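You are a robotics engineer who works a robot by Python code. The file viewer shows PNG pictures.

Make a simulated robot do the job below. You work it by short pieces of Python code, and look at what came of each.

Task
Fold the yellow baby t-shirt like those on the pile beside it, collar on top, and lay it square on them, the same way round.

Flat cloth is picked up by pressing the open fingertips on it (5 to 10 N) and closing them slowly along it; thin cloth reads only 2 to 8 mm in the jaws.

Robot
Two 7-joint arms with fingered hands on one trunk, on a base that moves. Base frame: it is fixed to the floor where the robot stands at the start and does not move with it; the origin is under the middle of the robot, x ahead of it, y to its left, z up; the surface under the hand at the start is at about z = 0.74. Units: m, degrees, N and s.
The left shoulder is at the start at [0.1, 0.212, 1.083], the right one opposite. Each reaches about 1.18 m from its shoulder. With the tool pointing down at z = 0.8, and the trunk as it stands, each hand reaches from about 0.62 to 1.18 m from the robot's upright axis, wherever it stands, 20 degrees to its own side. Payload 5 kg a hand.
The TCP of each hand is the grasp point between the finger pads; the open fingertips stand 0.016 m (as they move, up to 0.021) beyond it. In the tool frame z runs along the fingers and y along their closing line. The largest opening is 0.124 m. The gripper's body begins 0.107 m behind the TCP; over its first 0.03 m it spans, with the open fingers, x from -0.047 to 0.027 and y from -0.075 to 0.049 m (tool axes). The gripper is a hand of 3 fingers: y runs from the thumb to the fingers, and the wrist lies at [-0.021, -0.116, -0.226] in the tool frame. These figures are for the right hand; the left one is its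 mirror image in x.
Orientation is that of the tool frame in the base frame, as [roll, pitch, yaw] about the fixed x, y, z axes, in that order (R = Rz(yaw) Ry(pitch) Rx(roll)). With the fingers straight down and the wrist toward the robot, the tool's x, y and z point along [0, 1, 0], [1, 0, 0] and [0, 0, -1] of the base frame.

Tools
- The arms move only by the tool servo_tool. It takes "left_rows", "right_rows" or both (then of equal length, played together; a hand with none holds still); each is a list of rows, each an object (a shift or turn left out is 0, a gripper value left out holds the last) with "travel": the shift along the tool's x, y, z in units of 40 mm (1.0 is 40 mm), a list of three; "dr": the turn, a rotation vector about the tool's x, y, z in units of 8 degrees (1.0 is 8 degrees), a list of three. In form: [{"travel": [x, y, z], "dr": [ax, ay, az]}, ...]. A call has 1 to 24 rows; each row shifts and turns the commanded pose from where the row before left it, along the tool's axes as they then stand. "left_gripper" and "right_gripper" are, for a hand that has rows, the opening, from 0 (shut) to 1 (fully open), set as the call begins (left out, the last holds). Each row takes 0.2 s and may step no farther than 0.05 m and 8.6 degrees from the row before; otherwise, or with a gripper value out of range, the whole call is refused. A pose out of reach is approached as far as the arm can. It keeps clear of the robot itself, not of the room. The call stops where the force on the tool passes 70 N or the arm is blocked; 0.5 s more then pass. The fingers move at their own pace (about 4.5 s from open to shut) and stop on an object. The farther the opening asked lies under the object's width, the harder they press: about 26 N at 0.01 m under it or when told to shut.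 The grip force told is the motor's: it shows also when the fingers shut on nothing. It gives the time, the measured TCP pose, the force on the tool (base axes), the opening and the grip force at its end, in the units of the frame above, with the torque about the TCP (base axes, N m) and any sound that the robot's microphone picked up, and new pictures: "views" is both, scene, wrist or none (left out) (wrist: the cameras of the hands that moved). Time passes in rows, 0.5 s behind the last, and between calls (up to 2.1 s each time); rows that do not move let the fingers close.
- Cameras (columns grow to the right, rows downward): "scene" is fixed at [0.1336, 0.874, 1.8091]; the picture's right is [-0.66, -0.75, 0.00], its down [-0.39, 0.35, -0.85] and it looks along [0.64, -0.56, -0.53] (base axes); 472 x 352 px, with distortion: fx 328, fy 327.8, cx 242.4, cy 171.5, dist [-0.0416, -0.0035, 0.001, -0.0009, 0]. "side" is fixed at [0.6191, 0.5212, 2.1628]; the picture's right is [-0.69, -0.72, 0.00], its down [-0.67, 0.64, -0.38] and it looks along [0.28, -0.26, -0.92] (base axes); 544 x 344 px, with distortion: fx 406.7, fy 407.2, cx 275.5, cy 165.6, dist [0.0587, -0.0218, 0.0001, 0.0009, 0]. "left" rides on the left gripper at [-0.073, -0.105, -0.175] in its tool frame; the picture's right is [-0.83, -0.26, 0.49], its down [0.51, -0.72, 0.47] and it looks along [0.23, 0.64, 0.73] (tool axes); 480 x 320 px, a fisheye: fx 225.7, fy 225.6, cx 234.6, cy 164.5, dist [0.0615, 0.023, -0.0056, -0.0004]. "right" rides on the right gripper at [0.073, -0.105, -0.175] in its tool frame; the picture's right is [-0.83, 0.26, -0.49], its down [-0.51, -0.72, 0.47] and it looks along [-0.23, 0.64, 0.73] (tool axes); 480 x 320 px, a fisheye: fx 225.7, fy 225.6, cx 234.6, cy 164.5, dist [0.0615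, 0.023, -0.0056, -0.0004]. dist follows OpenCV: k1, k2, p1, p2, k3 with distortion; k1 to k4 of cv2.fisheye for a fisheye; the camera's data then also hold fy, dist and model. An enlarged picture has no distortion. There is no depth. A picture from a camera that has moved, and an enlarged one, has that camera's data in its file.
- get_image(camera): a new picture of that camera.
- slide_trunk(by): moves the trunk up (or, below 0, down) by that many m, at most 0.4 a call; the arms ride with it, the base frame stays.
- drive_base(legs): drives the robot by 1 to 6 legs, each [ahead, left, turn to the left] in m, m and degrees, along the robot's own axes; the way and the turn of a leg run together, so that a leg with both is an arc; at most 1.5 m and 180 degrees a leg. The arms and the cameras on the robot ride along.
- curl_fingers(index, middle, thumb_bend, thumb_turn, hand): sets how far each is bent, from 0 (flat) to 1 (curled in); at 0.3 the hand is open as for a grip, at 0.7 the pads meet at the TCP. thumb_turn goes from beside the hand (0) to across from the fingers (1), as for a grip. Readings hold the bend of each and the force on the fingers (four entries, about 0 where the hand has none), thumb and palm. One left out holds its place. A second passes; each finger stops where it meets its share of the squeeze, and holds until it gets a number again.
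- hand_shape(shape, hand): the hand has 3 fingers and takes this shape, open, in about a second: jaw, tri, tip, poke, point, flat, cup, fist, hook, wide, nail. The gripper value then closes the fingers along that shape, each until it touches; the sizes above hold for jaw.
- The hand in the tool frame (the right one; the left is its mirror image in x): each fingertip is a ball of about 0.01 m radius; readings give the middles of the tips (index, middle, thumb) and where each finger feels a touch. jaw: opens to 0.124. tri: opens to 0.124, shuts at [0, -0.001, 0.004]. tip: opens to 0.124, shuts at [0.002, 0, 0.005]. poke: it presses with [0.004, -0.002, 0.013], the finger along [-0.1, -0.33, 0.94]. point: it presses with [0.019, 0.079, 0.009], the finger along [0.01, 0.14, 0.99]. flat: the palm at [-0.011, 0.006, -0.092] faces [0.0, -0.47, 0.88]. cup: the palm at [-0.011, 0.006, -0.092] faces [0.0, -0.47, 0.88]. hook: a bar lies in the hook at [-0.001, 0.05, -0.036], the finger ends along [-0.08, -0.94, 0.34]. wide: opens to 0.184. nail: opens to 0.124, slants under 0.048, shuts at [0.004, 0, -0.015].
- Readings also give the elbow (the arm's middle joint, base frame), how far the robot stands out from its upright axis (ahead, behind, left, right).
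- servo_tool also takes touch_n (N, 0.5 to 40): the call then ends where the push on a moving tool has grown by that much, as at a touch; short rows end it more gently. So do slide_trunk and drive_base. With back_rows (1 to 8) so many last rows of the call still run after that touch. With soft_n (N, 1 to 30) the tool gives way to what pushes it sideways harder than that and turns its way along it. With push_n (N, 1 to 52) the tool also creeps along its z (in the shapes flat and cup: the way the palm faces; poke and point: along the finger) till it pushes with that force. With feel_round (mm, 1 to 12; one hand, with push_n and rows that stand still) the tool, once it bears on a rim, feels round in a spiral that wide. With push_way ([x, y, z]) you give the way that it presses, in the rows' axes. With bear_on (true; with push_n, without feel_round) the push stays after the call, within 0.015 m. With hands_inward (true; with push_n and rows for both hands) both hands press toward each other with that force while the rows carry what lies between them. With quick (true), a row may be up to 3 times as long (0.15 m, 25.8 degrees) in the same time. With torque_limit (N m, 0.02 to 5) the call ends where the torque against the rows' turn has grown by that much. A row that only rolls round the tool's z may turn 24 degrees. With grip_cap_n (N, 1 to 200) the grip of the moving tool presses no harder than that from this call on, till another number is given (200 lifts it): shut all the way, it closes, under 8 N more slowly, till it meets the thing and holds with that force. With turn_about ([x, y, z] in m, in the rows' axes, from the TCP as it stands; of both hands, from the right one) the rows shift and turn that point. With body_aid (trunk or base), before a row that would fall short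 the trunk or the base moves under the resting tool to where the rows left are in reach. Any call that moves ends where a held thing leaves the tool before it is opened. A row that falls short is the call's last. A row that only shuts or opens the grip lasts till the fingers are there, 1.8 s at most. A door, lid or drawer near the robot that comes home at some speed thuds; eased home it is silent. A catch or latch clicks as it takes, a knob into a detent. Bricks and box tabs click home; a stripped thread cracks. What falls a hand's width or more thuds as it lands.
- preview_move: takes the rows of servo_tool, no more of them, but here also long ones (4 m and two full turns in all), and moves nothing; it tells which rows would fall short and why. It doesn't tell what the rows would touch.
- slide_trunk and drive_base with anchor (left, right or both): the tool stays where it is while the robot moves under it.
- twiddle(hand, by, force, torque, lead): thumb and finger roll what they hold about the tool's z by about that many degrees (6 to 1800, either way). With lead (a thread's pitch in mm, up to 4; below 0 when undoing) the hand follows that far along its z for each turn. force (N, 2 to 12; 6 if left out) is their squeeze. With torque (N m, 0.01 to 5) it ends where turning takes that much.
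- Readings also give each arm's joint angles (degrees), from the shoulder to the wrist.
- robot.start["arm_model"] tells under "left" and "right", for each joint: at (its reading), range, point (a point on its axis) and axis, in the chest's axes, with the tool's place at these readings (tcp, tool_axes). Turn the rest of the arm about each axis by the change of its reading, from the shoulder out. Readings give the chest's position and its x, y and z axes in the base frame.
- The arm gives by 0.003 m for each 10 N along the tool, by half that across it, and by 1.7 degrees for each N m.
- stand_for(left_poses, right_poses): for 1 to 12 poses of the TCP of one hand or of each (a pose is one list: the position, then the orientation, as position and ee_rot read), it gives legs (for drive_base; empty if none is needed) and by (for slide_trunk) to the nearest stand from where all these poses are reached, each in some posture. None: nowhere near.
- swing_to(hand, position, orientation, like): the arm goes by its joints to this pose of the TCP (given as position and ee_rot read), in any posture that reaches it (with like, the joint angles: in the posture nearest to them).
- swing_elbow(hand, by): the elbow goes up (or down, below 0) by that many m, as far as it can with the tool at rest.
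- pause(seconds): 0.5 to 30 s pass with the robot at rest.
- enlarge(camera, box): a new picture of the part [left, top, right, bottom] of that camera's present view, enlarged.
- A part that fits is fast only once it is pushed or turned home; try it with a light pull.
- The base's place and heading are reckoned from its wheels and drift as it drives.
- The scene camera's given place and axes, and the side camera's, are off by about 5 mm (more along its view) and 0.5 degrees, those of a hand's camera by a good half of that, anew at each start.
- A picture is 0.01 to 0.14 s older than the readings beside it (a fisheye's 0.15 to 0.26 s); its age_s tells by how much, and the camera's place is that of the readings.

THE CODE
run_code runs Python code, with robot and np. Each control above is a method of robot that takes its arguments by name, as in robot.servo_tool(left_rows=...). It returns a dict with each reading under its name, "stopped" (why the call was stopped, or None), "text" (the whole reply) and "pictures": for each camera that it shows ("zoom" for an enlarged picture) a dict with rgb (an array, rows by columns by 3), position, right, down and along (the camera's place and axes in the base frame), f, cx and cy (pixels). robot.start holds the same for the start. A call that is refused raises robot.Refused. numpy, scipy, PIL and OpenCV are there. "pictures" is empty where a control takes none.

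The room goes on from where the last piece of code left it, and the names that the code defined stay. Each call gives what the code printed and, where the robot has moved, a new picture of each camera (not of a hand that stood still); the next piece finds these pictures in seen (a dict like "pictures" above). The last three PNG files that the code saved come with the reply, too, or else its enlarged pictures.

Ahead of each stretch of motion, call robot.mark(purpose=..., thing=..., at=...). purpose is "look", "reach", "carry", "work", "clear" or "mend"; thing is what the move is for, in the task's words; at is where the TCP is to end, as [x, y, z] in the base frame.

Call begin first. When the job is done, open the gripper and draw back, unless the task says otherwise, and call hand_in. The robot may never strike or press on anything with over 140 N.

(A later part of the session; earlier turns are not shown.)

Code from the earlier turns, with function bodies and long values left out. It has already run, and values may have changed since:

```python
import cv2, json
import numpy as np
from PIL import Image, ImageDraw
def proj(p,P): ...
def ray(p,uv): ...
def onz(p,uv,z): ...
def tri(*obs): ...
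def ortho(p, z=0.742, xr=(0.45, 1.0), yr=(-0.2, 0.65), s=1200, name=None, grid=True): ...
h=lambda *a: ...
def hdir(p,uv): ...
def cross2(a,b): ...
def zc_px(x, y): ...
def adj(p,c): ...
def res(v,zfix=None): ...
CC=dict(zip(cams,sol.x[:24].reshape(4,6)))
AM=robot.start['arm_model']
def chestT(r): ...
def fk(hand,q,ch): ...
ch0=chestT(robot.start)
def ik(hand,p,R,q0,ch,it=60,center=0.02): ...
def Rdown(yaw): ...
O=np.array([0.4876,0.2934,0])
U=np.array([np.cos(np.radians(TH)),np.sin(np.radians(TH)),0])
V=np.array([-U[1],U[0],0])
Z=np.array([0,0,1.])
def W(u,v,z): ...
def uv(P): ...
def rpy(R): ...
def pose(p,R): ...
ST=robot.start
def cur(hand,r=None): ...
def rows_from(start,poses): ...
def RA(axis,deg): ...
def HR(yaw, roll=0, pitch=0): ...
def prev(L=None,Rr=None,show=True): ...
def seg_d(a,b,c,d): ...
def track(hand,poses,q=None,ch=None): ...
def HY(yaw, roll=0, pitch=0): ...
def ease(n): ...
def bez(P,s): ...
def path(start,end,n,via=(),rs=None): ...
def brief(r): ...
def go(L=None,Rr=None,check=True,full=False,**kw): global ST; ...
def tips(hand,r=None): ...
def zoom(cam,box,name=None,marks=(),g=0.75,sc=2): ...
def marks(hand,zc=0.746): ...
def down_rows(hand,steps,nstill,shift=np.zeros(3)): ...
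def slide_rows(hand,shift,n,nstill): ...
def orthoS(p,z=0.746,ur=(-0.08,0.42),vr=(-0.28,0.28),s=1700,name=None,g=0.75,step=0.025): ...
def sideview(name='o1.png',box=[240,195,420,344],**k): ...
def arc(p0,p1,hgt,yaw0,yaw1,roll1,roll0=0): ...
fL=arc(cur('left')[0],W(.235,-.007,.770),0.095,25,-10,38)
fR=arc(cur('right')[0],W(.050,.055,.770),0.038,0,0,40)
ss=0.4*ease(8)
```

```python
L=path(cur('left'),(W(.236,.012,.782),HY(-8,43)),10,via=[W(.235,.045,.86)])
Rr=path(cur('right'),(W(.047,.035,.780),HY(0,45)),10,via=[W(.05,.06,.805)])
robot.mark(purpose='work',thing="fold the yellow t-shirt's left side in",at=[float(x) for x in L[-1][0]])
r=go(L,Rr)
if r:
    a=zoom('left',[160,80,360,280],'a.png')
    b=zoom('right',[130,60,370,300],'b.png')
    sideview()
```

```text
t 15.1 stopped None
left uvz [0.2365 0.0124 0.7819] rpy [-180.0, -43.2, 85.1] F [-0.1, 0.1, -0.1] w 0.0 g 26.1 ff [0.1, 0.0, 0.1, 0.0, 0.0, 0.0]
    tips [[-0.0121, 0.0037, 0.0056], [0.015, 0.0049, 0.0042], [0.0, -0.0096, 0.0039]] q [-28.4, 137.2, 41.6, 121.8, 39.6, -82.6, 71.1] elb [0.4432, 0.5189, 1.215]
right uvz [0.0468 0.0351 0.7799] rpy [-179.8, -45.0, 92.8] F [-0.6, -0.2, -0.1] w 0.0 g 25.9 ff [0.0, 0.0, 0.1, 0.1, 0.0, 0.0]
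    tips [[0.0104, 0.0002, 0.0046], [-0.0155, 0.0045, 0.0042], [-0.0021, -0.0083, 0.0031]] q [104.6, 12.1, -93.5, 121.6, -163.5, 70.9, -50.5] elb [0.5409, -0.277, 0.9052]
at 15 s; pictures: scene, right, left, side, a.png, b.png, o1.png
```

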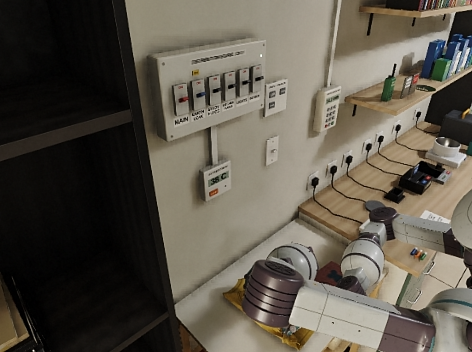

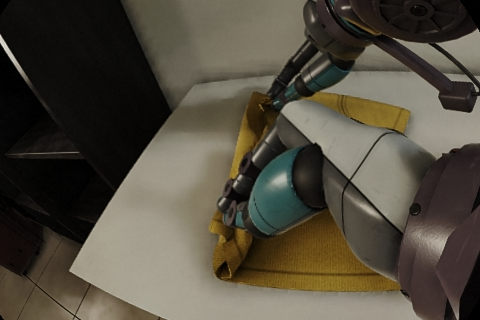

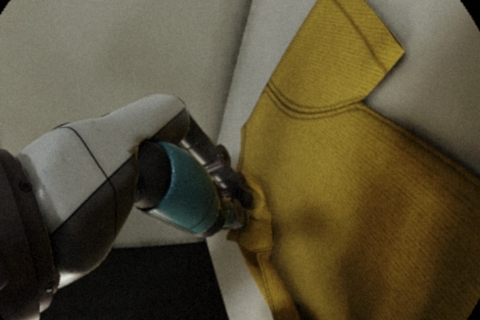

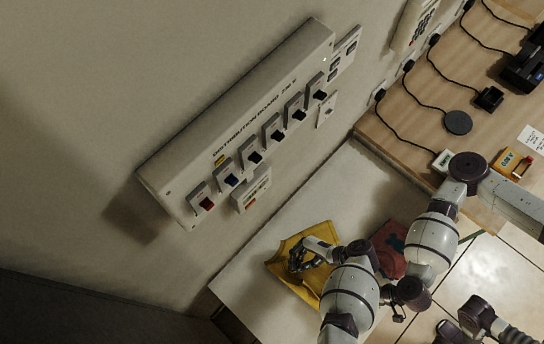

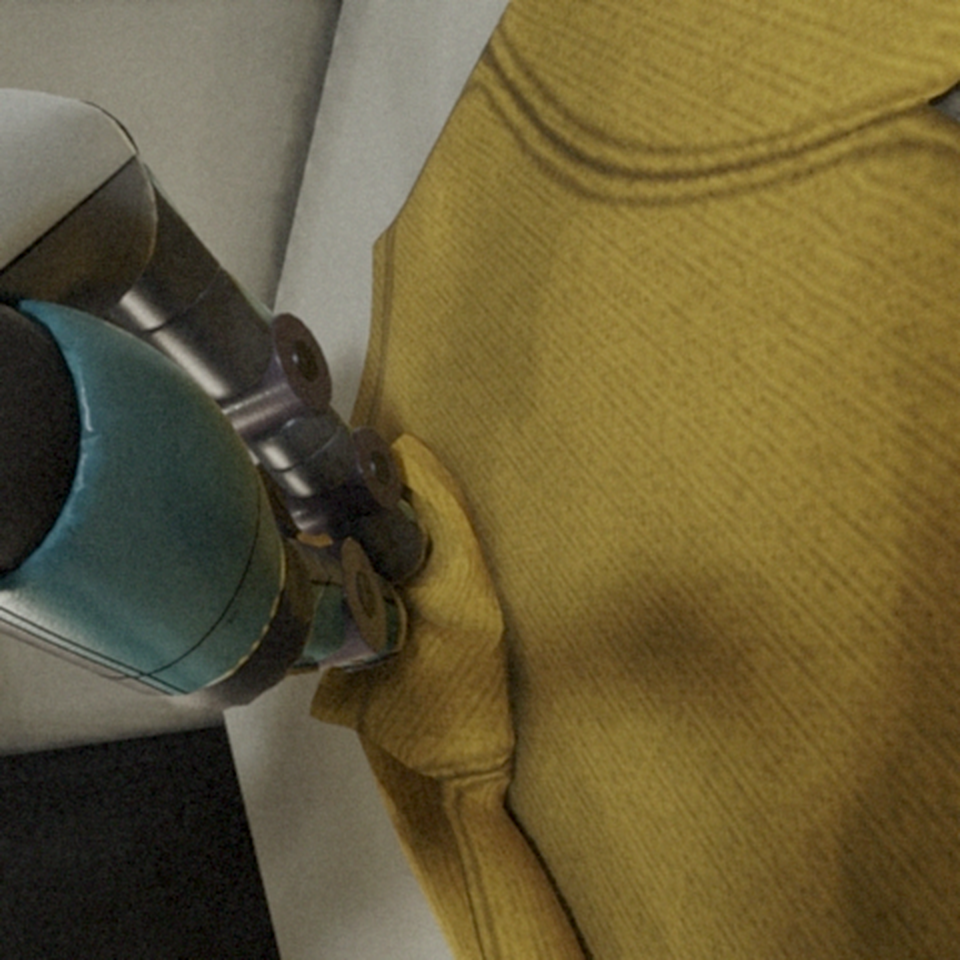

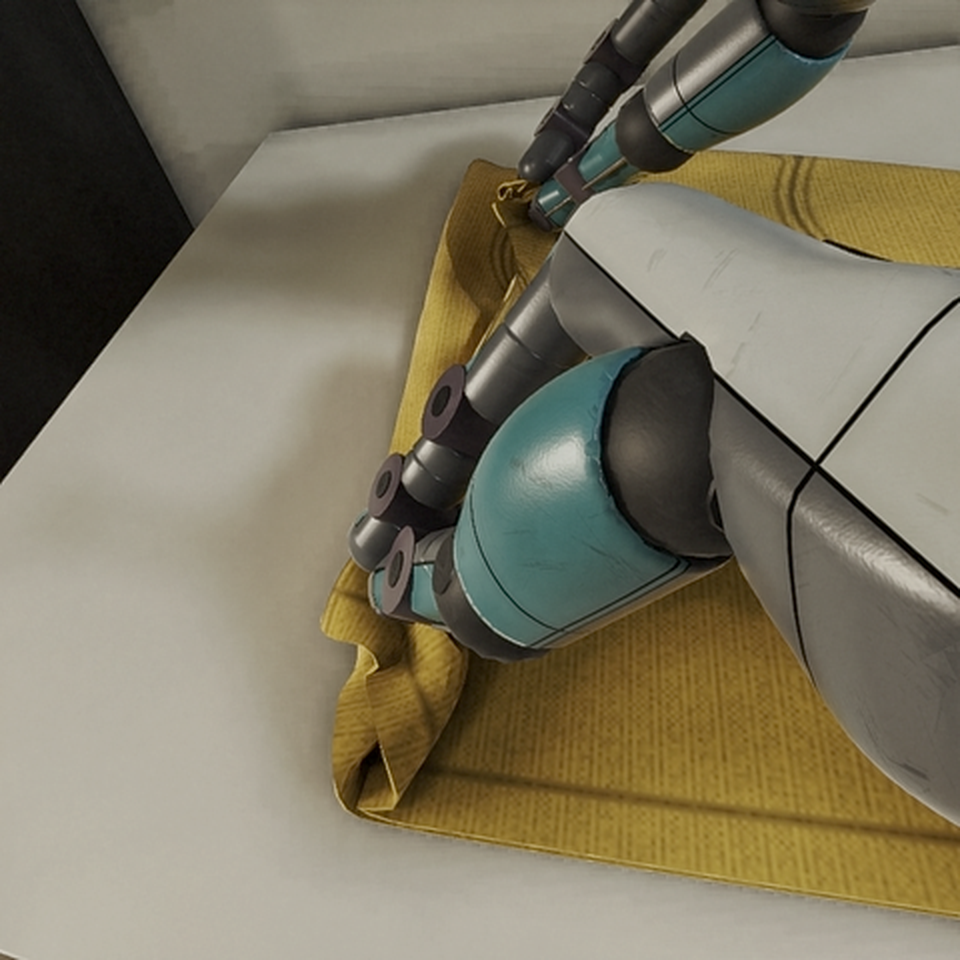

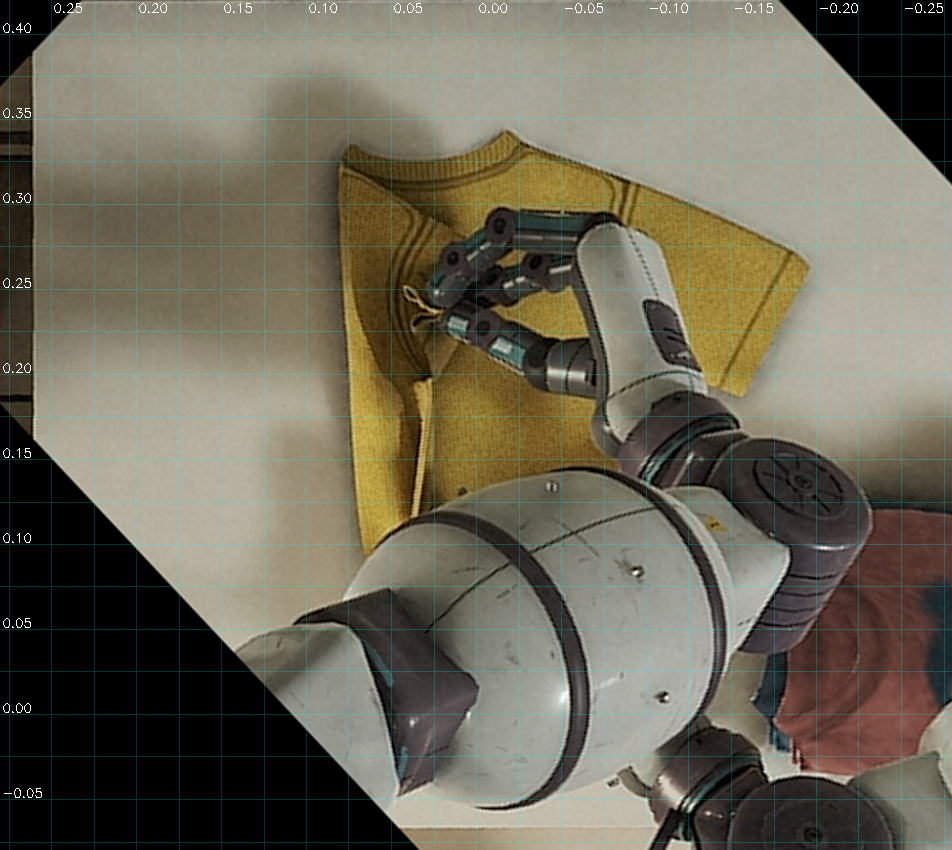

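```python
p=zoom('right',[150,150,330,320]);orthoS(p,name='o2.png',ur=(-0.05,0.2),vr=(-0.14,0.16),s=3000)
a=zoom('scene',[330,160,472,300],'a.png')
b=zoom('side',[400,120,544,260],'b.png')
print(ST['right_elbow'])
```

```text
[0.5409, -0.277, 0.9052]
at 15 s; pictures: o2.png, a.png, b.png
```

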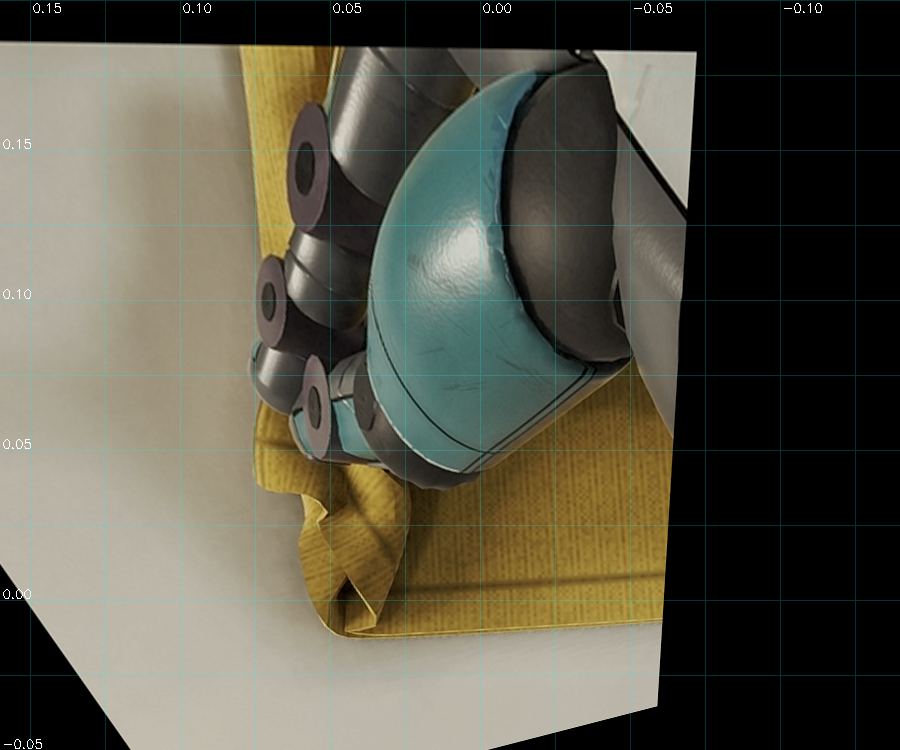

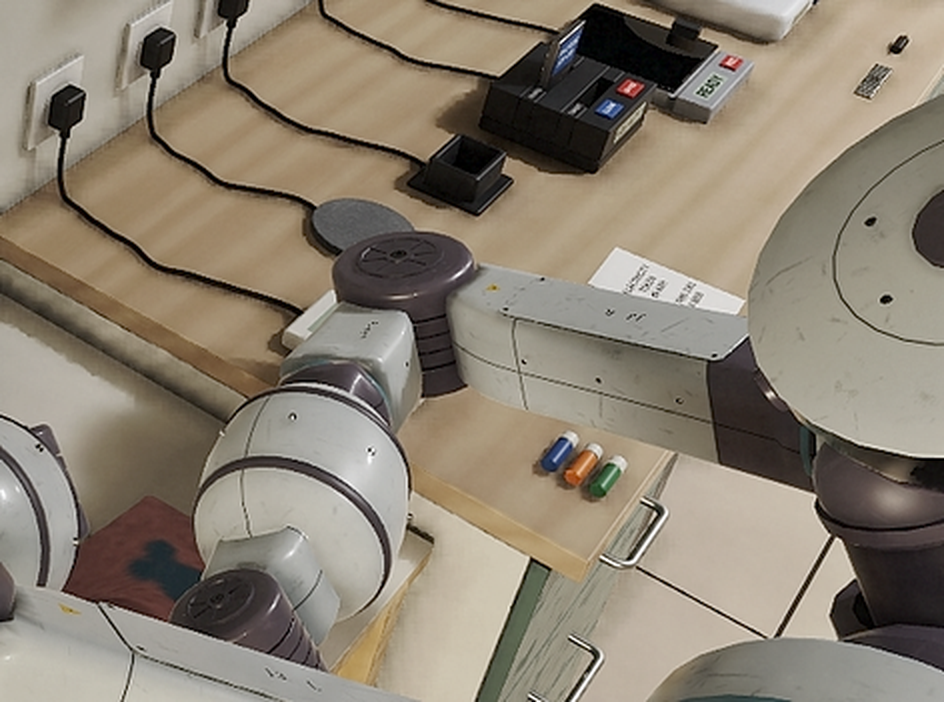

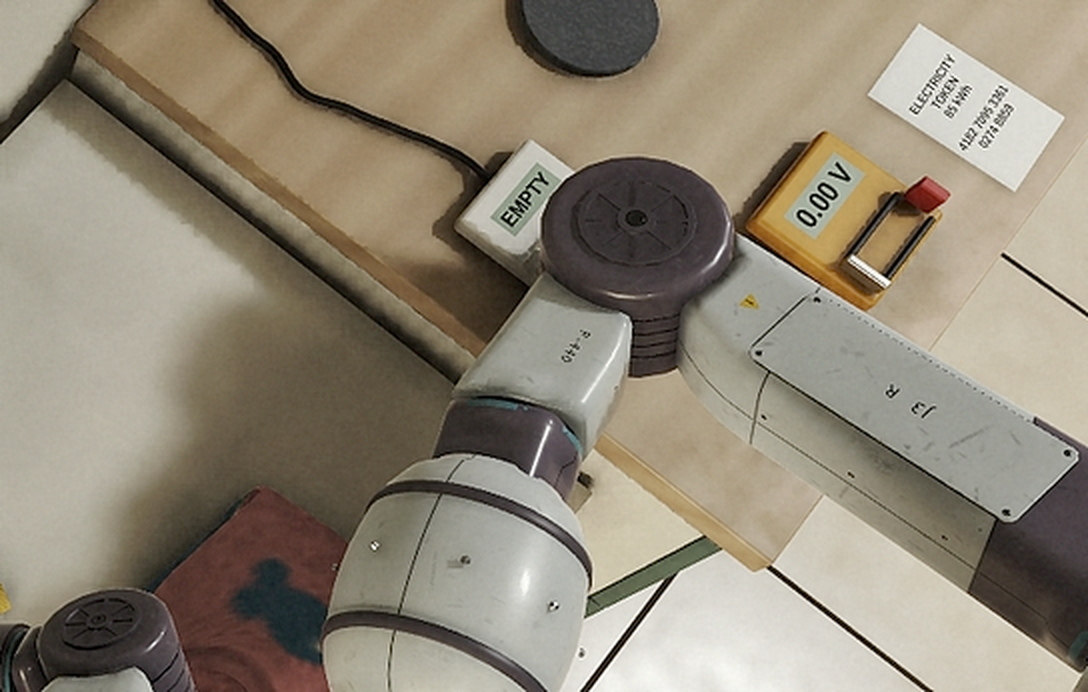

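```python
L=path(cur('left'),(W(.240,.045,.835),HY(-8,45)),6,via=[W(.238,.02,.815)])
Rr=path(cur('right'),(W(.044,.056,.803),HY(0,46)),6,via=[W(.046,.04,.795)])
robot.mark(purpose='work',thing="fold the yellow t-shirt's left side in",at=[float(x) for x in L[-1][0]])
r=go(L,Rr)
if r:
    a=zoom('left',[160,80,360,300],'a.png')
    p=zoom('right',[130,60,370,320],'b.png')
    sideview()
```

```text
t 16.6 stopped None
left uvz [0.2393 0.0454 0.8351] rpy [-179.8, -45.1, 85.0] F [-0.9, -0.4, -0.3] w 0.0 g 25.7 ff [0.0, 0.0, 0.0, 0.1, 0.0, 0.0]
    tips [[-0.0121, 0.0037, 0.0056], [0.015, 0.0049, 0.0042], [0.0, -0.0096, 0.0039]] q [-24.8, 131.3, 44.2, 123.1, 40.6, -84.3, 62.6] elb [0.4052, 0.554, 1.2231]
right uvz [0.0447 0.056  0.8027] rpy [179.6, -45.9, 93.2] F [-0.4, -0.2, -0.3] w 0.0 g 26.2 ff [0.0, 0.0, 0.0, 0.0, 0.0, 0.1]
    tips [[0.0104, 0.0002, 0.0046], [-0.0153, 0.0055, 0.0032], [-0.0021, -0.0083, 0.0031]] q [105.4, 9.5, -92.1, 120.8, -162.6, 72.3, -50.2] elb [0.5461, -0.2549, 0.9118]
at 17 s; pictures: scene, right, left, side, a.png, b.png, o1.png
```

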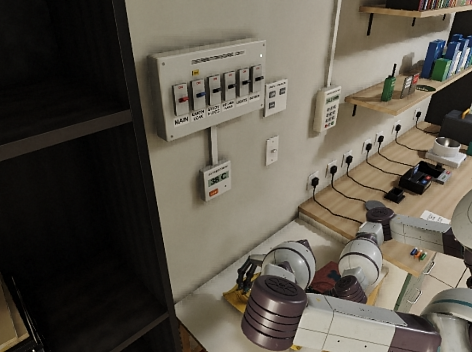

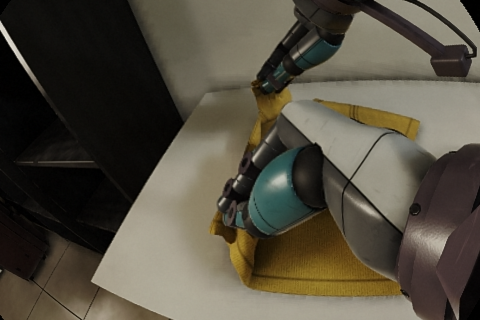

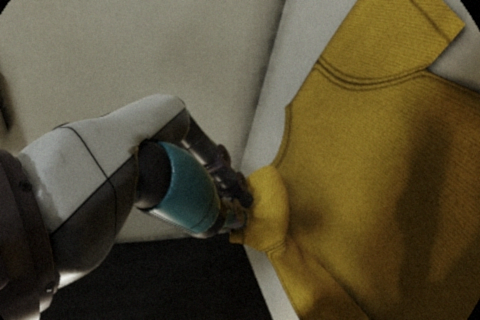

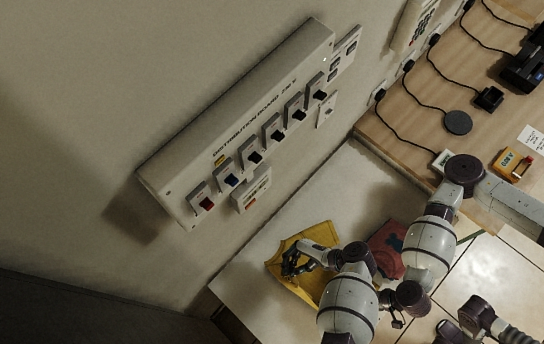

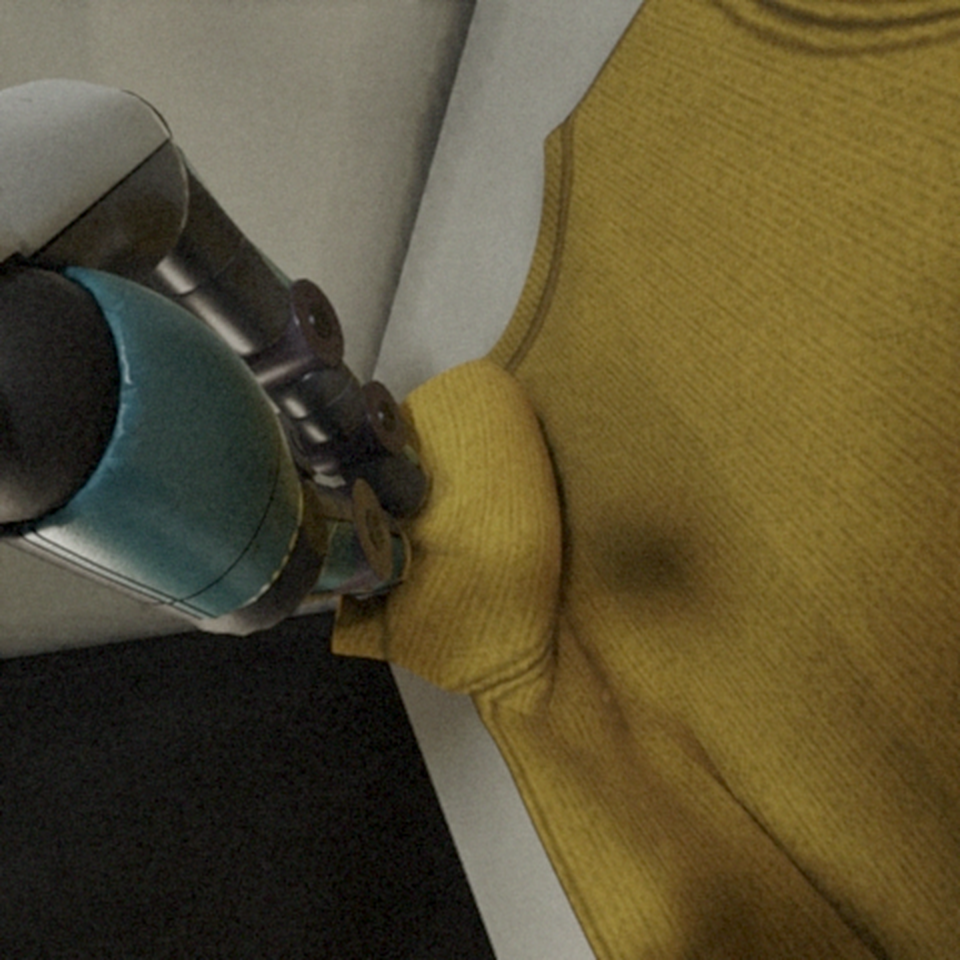

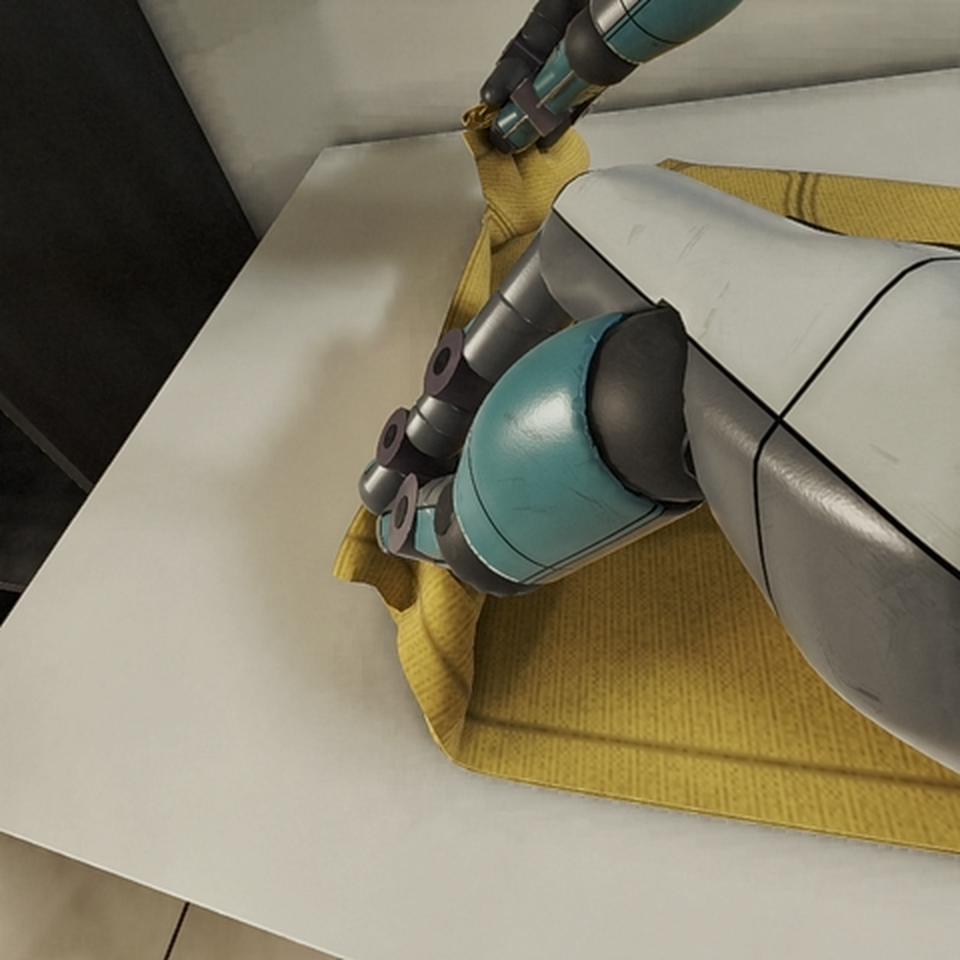

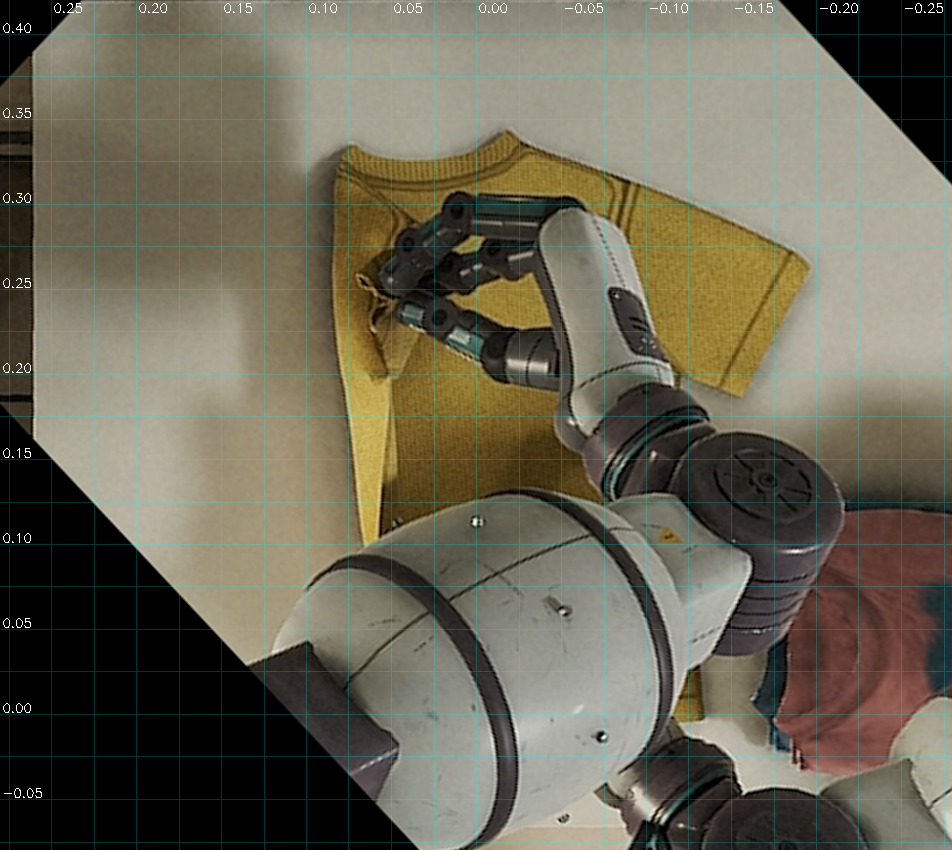

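```python
p,R=cur('right')
Rr=[(p,R)]*4+path((p,R),(W(.035,.015,.865),HY(0,30)),7,via=[p-R[:,2]*0.04])
robot.mark(purpose='clear',thing="yellow t-shirt's left hem corner",at=[float(x) for x in Rr[-1][0]])
r=go(None,Rr,right_gripper=0.3)
if r:
    a=zoom('left',[160,80,400,320],'a.png')
    p=zoom('right',[130,60,390,320],'b.png')
    sideview()
```

```text
t 20.2 stopped None
left uvz [0.2395 0.0451 0.8349] rpy [-179.9, -45.2, 85.0] F [-0.1, -0.3, -0.3] w 0.0 g 25.7 ff [0.0, 0.0, 0.0, 0.0, 0.1, 0.1]
    tips [[-0.0121, 0.0037, 0.0056], [0.015, 0.0049, 0.0042], [0.0, -0.0096, 0.0039]] q [-24.8, 131.4, 44.2, 123.1, 40.6, -84.3, 62.6] elb [0.4052, 0.554, 1.2231]
right uvz [0.0347 0.015  0.8649] rpy [-179.8, -30.3, 92.9] F [-0.5, -0.1, -0.1] w 0.034 g 0.1 ff [0.0, 0.0, 0.1, 0.0, 0.0, 0.0]
    tips [[0.009, 0.0284, 0.0047], [-0.0161, 0.0286, 0.0052], [0.0003, -0.029, 0.0041]] q [116.8, 7.5, -87.5, 123.9, -142.5, 86.4, -57.9] elb [0.572, -0.239, 1.0061]
at 20 s; pictures: scene, right, side, a.png, b.png, o1.png
```

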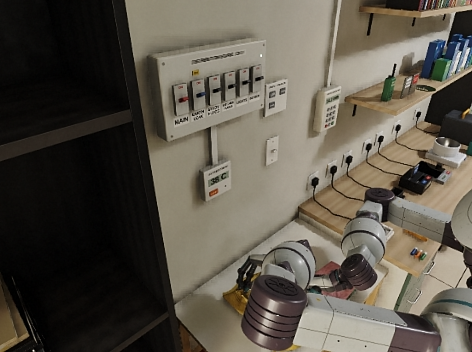

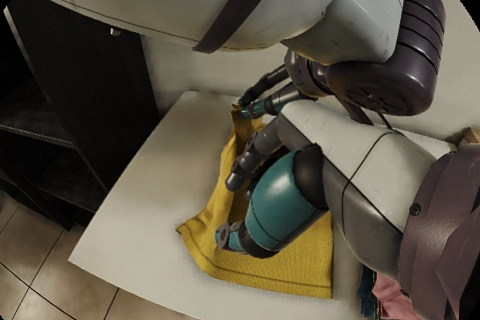

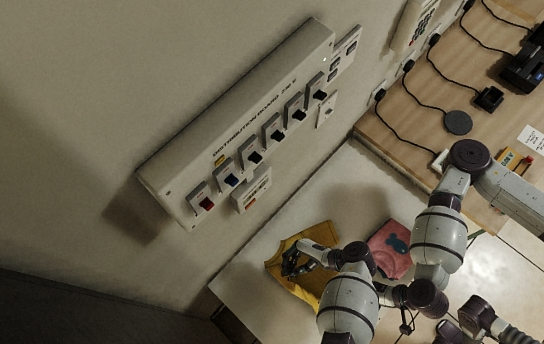

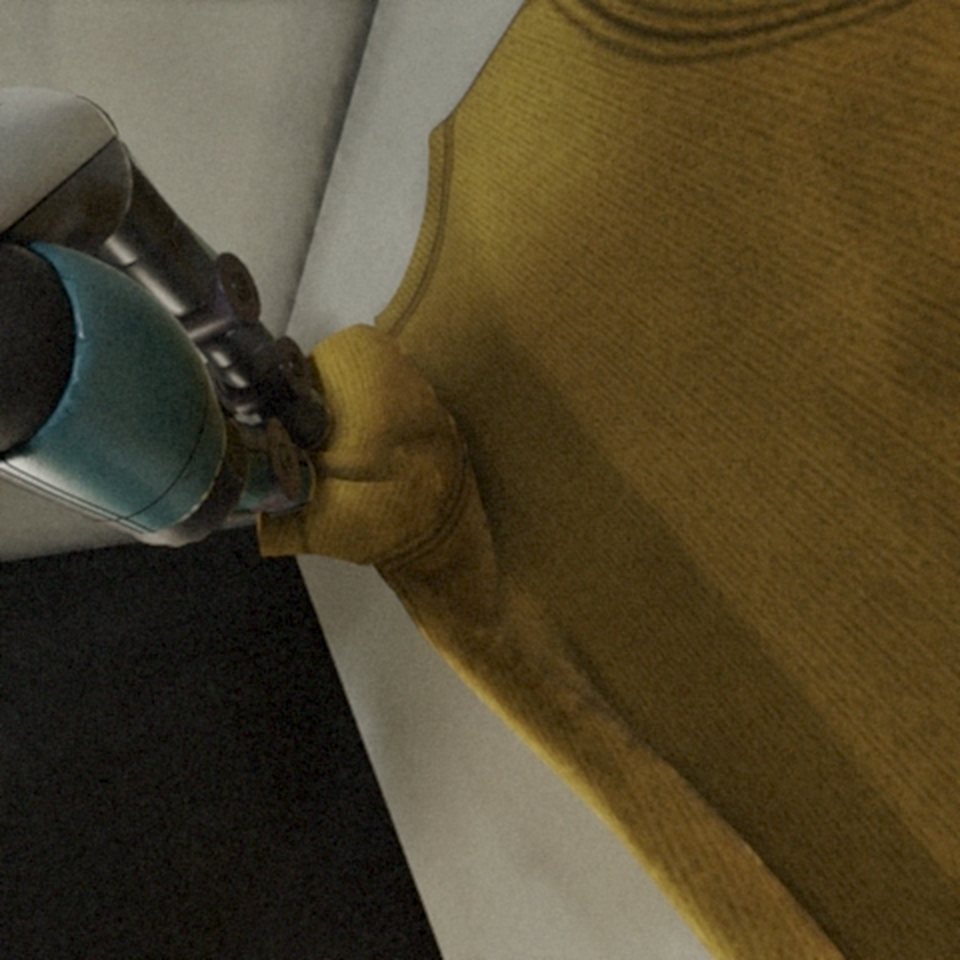

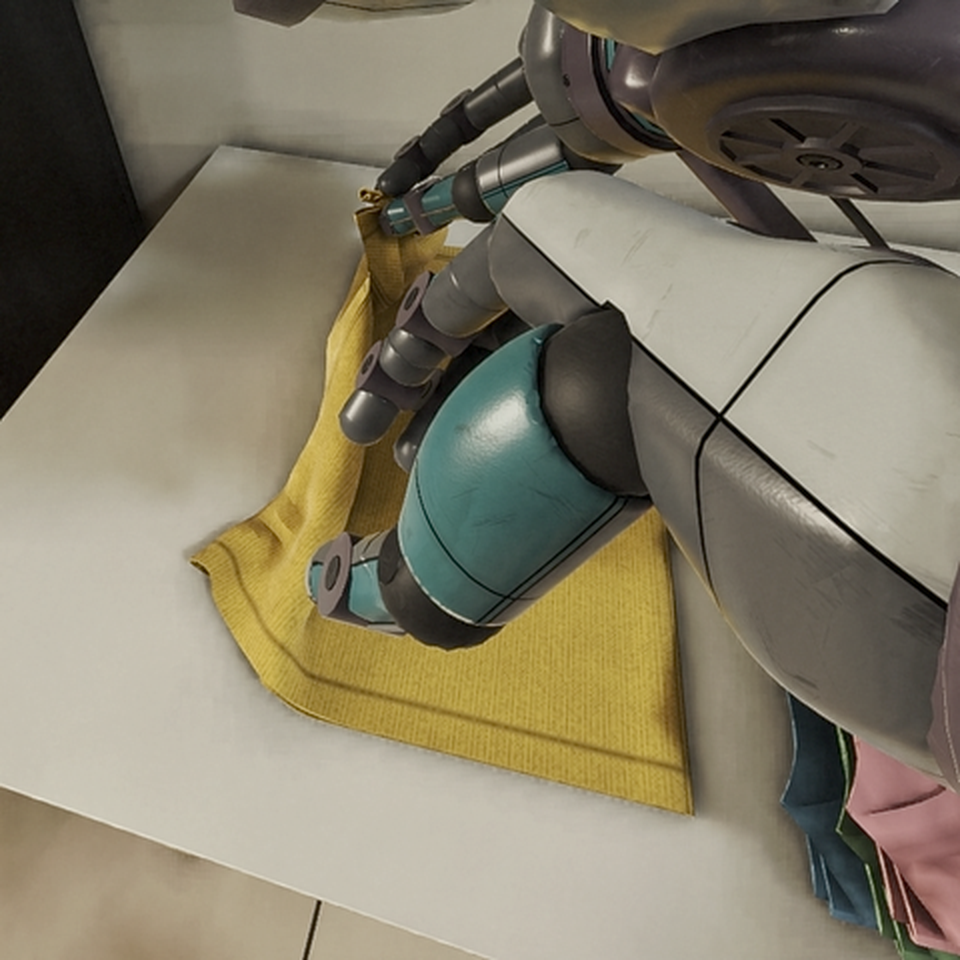

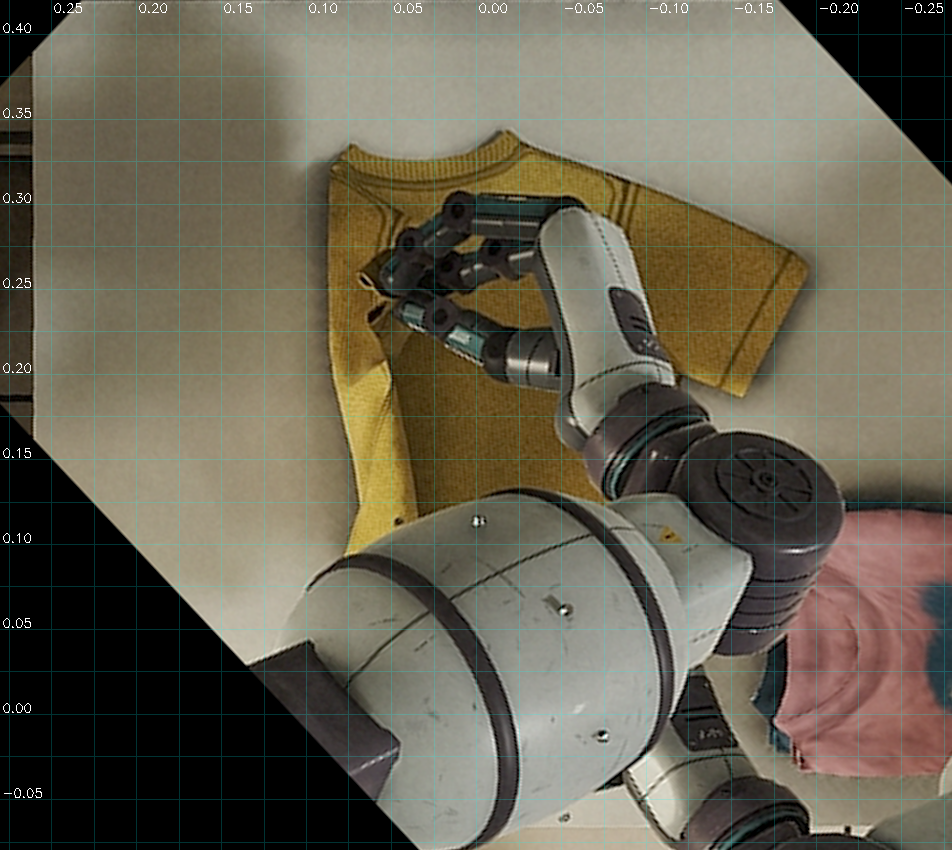

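```python
def cam_pos(hand,p,R):return p+R@np.array([0.073*(1 if hand=='right' else -1),-0.105,-0.175])
def wrist_pos(hand,p,R):return p+R@np.array([-0.021*(1 if hand=='right' else -1),-0.116,-0.226])
for yaw in(-8,5):
  for roll in(65,75,85):
    L=path(cur('left'),(W(.240,.04,.838),HY(yaw,roll)),10)
    Rr=path(cur('right'),(W(-.06,-.16,.95),HY(0,15)),10)
    print(yaw,roll,'cam',cam_pos('left',*L[-1]).round(3),'wrist',wrist_pos('left',*L[-1]).round(3))
    t=prev(L,Rr,show=False)['text'];print('   ',[l[:200] for l in t.split('\n') if 'fingertips' not in l])
def chest_at(x,y,hd=0,dz=0):
    Rz=RA(Z,hd);return Rz@ch0[0]+np.array([x,y,dz]),Rz@ch0[1]
seeds={'left':[np.array(AM['left']['at']),np.array([-7.6,114.5,19.4,114.1,51.5,-49.8,90.7])],'right':[np.array(AM['right']['at']),np.array([49.3,67.7,-22.4,115,-70,95,-15.])]}
def seq_ok(hand,poses,ch):
    best=None
    for q0 in seeds[hand]:
        q,e,a,pts=ik(hand,*poses[0],q0,ch,it=40);m=9;worst=0;zmin=9
        for p,R in poses:
            q,e,a,pts=ik(hand,p,R,q,ch,it=10);rg=np.array(AM[hand]['range'])
            worst=max(worst,e+a/200);zmin=min(zmin,pts[3][2])
        if best is None or worst<best[0]:best=(round(worst,3),round(zmin,2))
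    return best
def foldseq(u,v0,v1,r0,r1,hg):return [(W(u,v0+(v1-v0)*s,.76+hg*np.sin(np.pi*s*0.85)),HY(0,r0+(r1-r0)*s)) for s in np.linspace(0,1,6)]
for bx,by in[(0,0),(-.15,.1),(-.15,.25),(-.25,.15),(-.25,.3)]:
    ch=chest_at(bx,by);print(bx,by)
    for nm,sq in[('Lhem',foldseq(.02,.13,.02,-50,65,.04)),('Rsleeve',foldseq(.24,-.19,.05,50,-65,.09)),('Rhem',foldseq(.02,-.13,-.02,20,-70,.04))]:
        print('   ',nm,{hd:seq_ok(hd,sq,ch) for hd in('left','right')})
```

```text
-8 65 cam [0.604 0.166 0.846] wrist [0.593 0.161 0.953]
    ['right hand would fall short: row 4 (row 4: the arm would meet the other arm; short by 0.01 m and 1.0 degrees; the last pose is in reach with the trunk moved by -0.05 m; with body_aid the robot looks f']
-8 75 cam [0.604 0.168 0.813] wrist [0.591 0.144 0.917]
    ['left hand would fall short: row 4 (row 4: the arm would meet the other arm; short by 0.001 m and 3.0 degrees; another posture of the arm reaches the last pose; with body_aid the robot looks for a plac', 'right hand would fall short: row 4 (row 4: the arm would meet the other arm; short by 0.01 m and 1.0 degrees; the last pose is in reach with the trunk moved by -0.05 m; with body_aid the robot looks f']
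-8 85 cam [0.605 0.175 0.781] wrist [0.59  0.134 0.879]
    ['every row is in reach']
5 65 cam [0.648 0.144 0.846] wrist [0.638 0.136 0.953]
    ['right hand would fall short: row 10 (row 10: joint 4 at its end (1 is at the shoulder); short by 0.005 m and 0.0 degrees; the last pose is in reach with the trunk moved by -0.05 m; with body_aid the r']
5 75 cam [0.647 0.145 0.813] wrist [0.64  0.119 0.917]
    ['right hand would fall short: row 10 (row 10: joint 4 at its end (1 is at the shoulder); short by 0.005 m and 0.0 degrees; the last pose is in reach with the trunk moved by -0.05 m; with body_aid the r']
5 85 cam [0.646 0.152 0.781] wrist [0.641 0.109 0.879]
    ['left hand would fall short: row 9 (row 9: joint 2, 6 at its end (1 is at the shoulder); short by 0.001 m and 3.0 degrees; another posture of the arm reaches the last pose; with body_aid the robot look', 'right hand would fall short: row 10 (row 10: joint 4 at its end (1 is at the shoulder); short by 0.005 m and 0.0 degrees; the last pose is in reach with the trunk moved by -0.05 m; with body_aid the r']
0 0
    Lhem {'left': (np.float64(0.1), np.float64(0.84)), 'right': (np.float64(0.337), np.float64(0.85))}
    Rsleeve {'left': (np.float64(0.107), np.float64(0.84)), 'right': (np.float64(0.331), np.float64(0.79))}
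    Rhem {'left': (np.float64(0.109), np.float64(0.98)), 'right': (np.float64(0.239), np.float64(1.02))}
-0.15 0.1
    Lhem {'left': (np.float64(0.126), np.float64(1.08)), 'right': (np.float64(0.133), np.float64(0.81))}
    Rsleeve {'left': (np.float64(0.0), np.float64(0.76)), 'right': (np.float64(0.318), np.float64(0.95))}
    Rhem {'left': (np.float64(0.0), np.float64(0.94)), 'right': (np.float64(0.039), np.float64(0.91))}
-0.15 0.25
    Lhem {'left': (np.float64(0.096), np.float64(0.68)), 'right': (np.float64(0.0), np.float64(0.88))}
    Rsleeve {'left': (np.float64(0.0), np.float64(0.75)), 'right': (np.float64(0.0), np.float64(0.94))}
    Rhem {'left': (np.float64(0.0), np.float64(0.87)), 'right': (np.float64(0.0), np.float64(0.99))}
-0.25 0.15
    Lhem {'left': (np.float64(0.121), np.float64(0.72)), 'right': (np.float64(0.057), np.float64(0.86))}
    Rsleeve {'left': (np.float64(0.0), np.float64(0.78)), 'right': (np.float64(0.353), np.float64(0.86))}
    Rhem {'left': (np.float64(0.0), np.float64(0.83)), 'right': (np.float64(0.0), np.float64(0.99))}
-0.25 0.3
    Lhem {'left': (np.float64(0.076), np.float64(0.71)), 'right': (np.float64(0.0), np.float64(0.93))}
    Rsleeve {'left': (np.float64(0.193), np.float64(0.77)), 'right': (np.float64(0.0), np.float64(0.9))}
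    Rhem {'left': (np.float64(0.0), np.float64(0.78)), 'right': (np.float64(0.0), np.float64(1.0))}
at 20 s; pictures: scene, side
```

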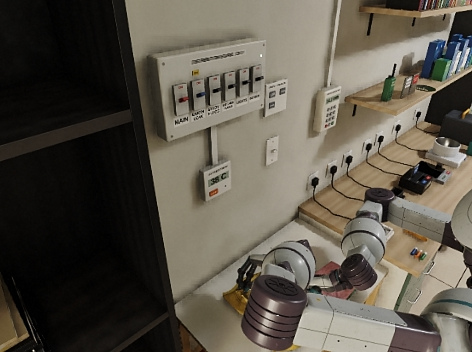

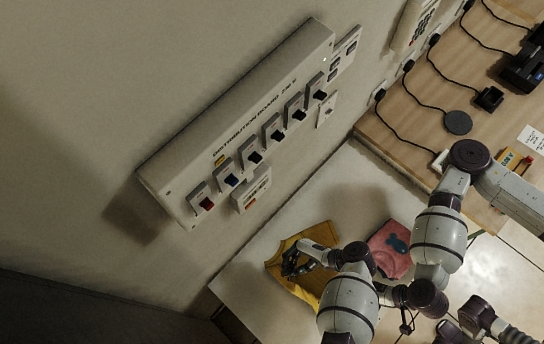

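```python
L=path(cur('left'),(W(.243,.036,.838),HY(4,76)),10)
for tgt,roll in[((0.0,0.015,.865),30),((-.02,0.0,.865),30),((-.03,0.02,.87),20),((-.04,-.03,.87),25),((-.04,.04,.87),25),((-.02,-.08,.90),15)]:
    Rr=path(cur('right'),(W(*tgt),HY(0,roll)),7);Rr+=[Rr[-1]]*3
    t=prev(L,Rr,show=False)['text'];print(tgt,roll,[l[:150] for l in t.split('\n') if 'fingertips' not in l])
t=prev(L,None,show=False)['text'];print([l[:150] for l in t.split('\n') if 'fingertips' not in l])
```

```text
(0.0, 0.015, 0.865) 30 ['every row is in reach']
(-0.02, 0.0, 0.865) 30 ['every row is in reach']
(-0.03, 0.02, 0.87) 20 ['every row is in reach']
(-0.04, -0.03, 0.87) 25 ['every row is in reach']
(-0.04, 0.04, 0.87) 25 ['every row is in reach']
(-0.02, -0.08, 0.9) 15 ['every row is in reach']
['left hand would fall short: row 8 (row 8: the arm would meet the other arm; short by 0.001 m and 4.0 degrees; another posture of the arm reaches the l']
at 20 s; pictures: scene, side
```

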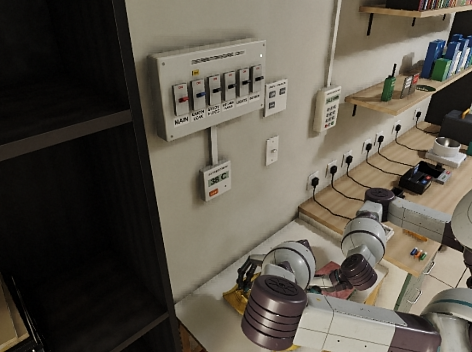

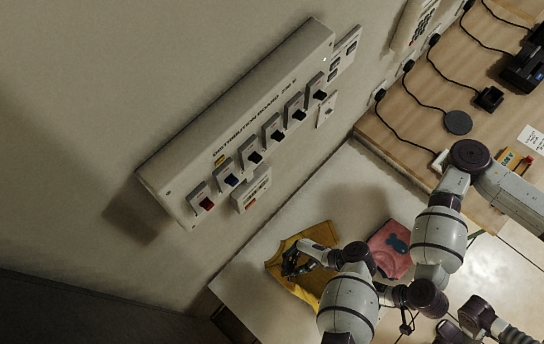

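```python
L=path(cur('left'),(W(.243,.034,.838),HY(4,76)),8)
Rr=path(cur('right'),(W(-.025,.035,.865),HY(0,18)),6);Rr+=[Rr[-1]]*2
robot.mark(purpose='work',thing="fold the yellow t-shirt's left sleeve in",at=[float(x) for x in L[-1][0]])
r=go(L,Rr)
if r:
    a=zoom('left',[160,80,400,320],'a.png')
    p=zoom('right',[130,60,390,320],'b.png')
    sideview()
```

```text
t 22.4 stopped None
left uvz [0.2441 0.0351 0.8382] rpy [-179.6, -75.5, 96.2] F [0.1, -0.2, 0.0] w 0.0 g 26.3 ff [0.0, 0.0, 0.0, 0.0, 0.0, 0.1]
    tips [[-0.0121, 0.0037, 0.0056], [0.015, 0.0049, 0.0042], [0.0, -0.0096, 0.0039]] q [-37.8, 147.0, 47.4, 112.2, 38.1, -114.9, 57.9] elb [0.5061, 0.45, 1.1749]
right uvz [-0.0248  0.0348  0.8649] rpy [179.9, -18.0, 92.9] F [-0.3, -0.2, -0.4] w 0.034 g 0.0 ff [0.0, 0.0, 0.0, 0.1, 0.0, 0.0]
    tips [[0.009, 0.0284, 0.0047], [-0.0161, 0.0286, 0.0052], [0.0003, -0.029, 0.0041]] q [124.3, -3.1, -90.4, 122.2, -132.1, 97.2, -54.5] elb [0.5751, -0.1501, 1.068]
at 22 s; pictures: scene, right, left, side, a.png, b.png, o1.png
```

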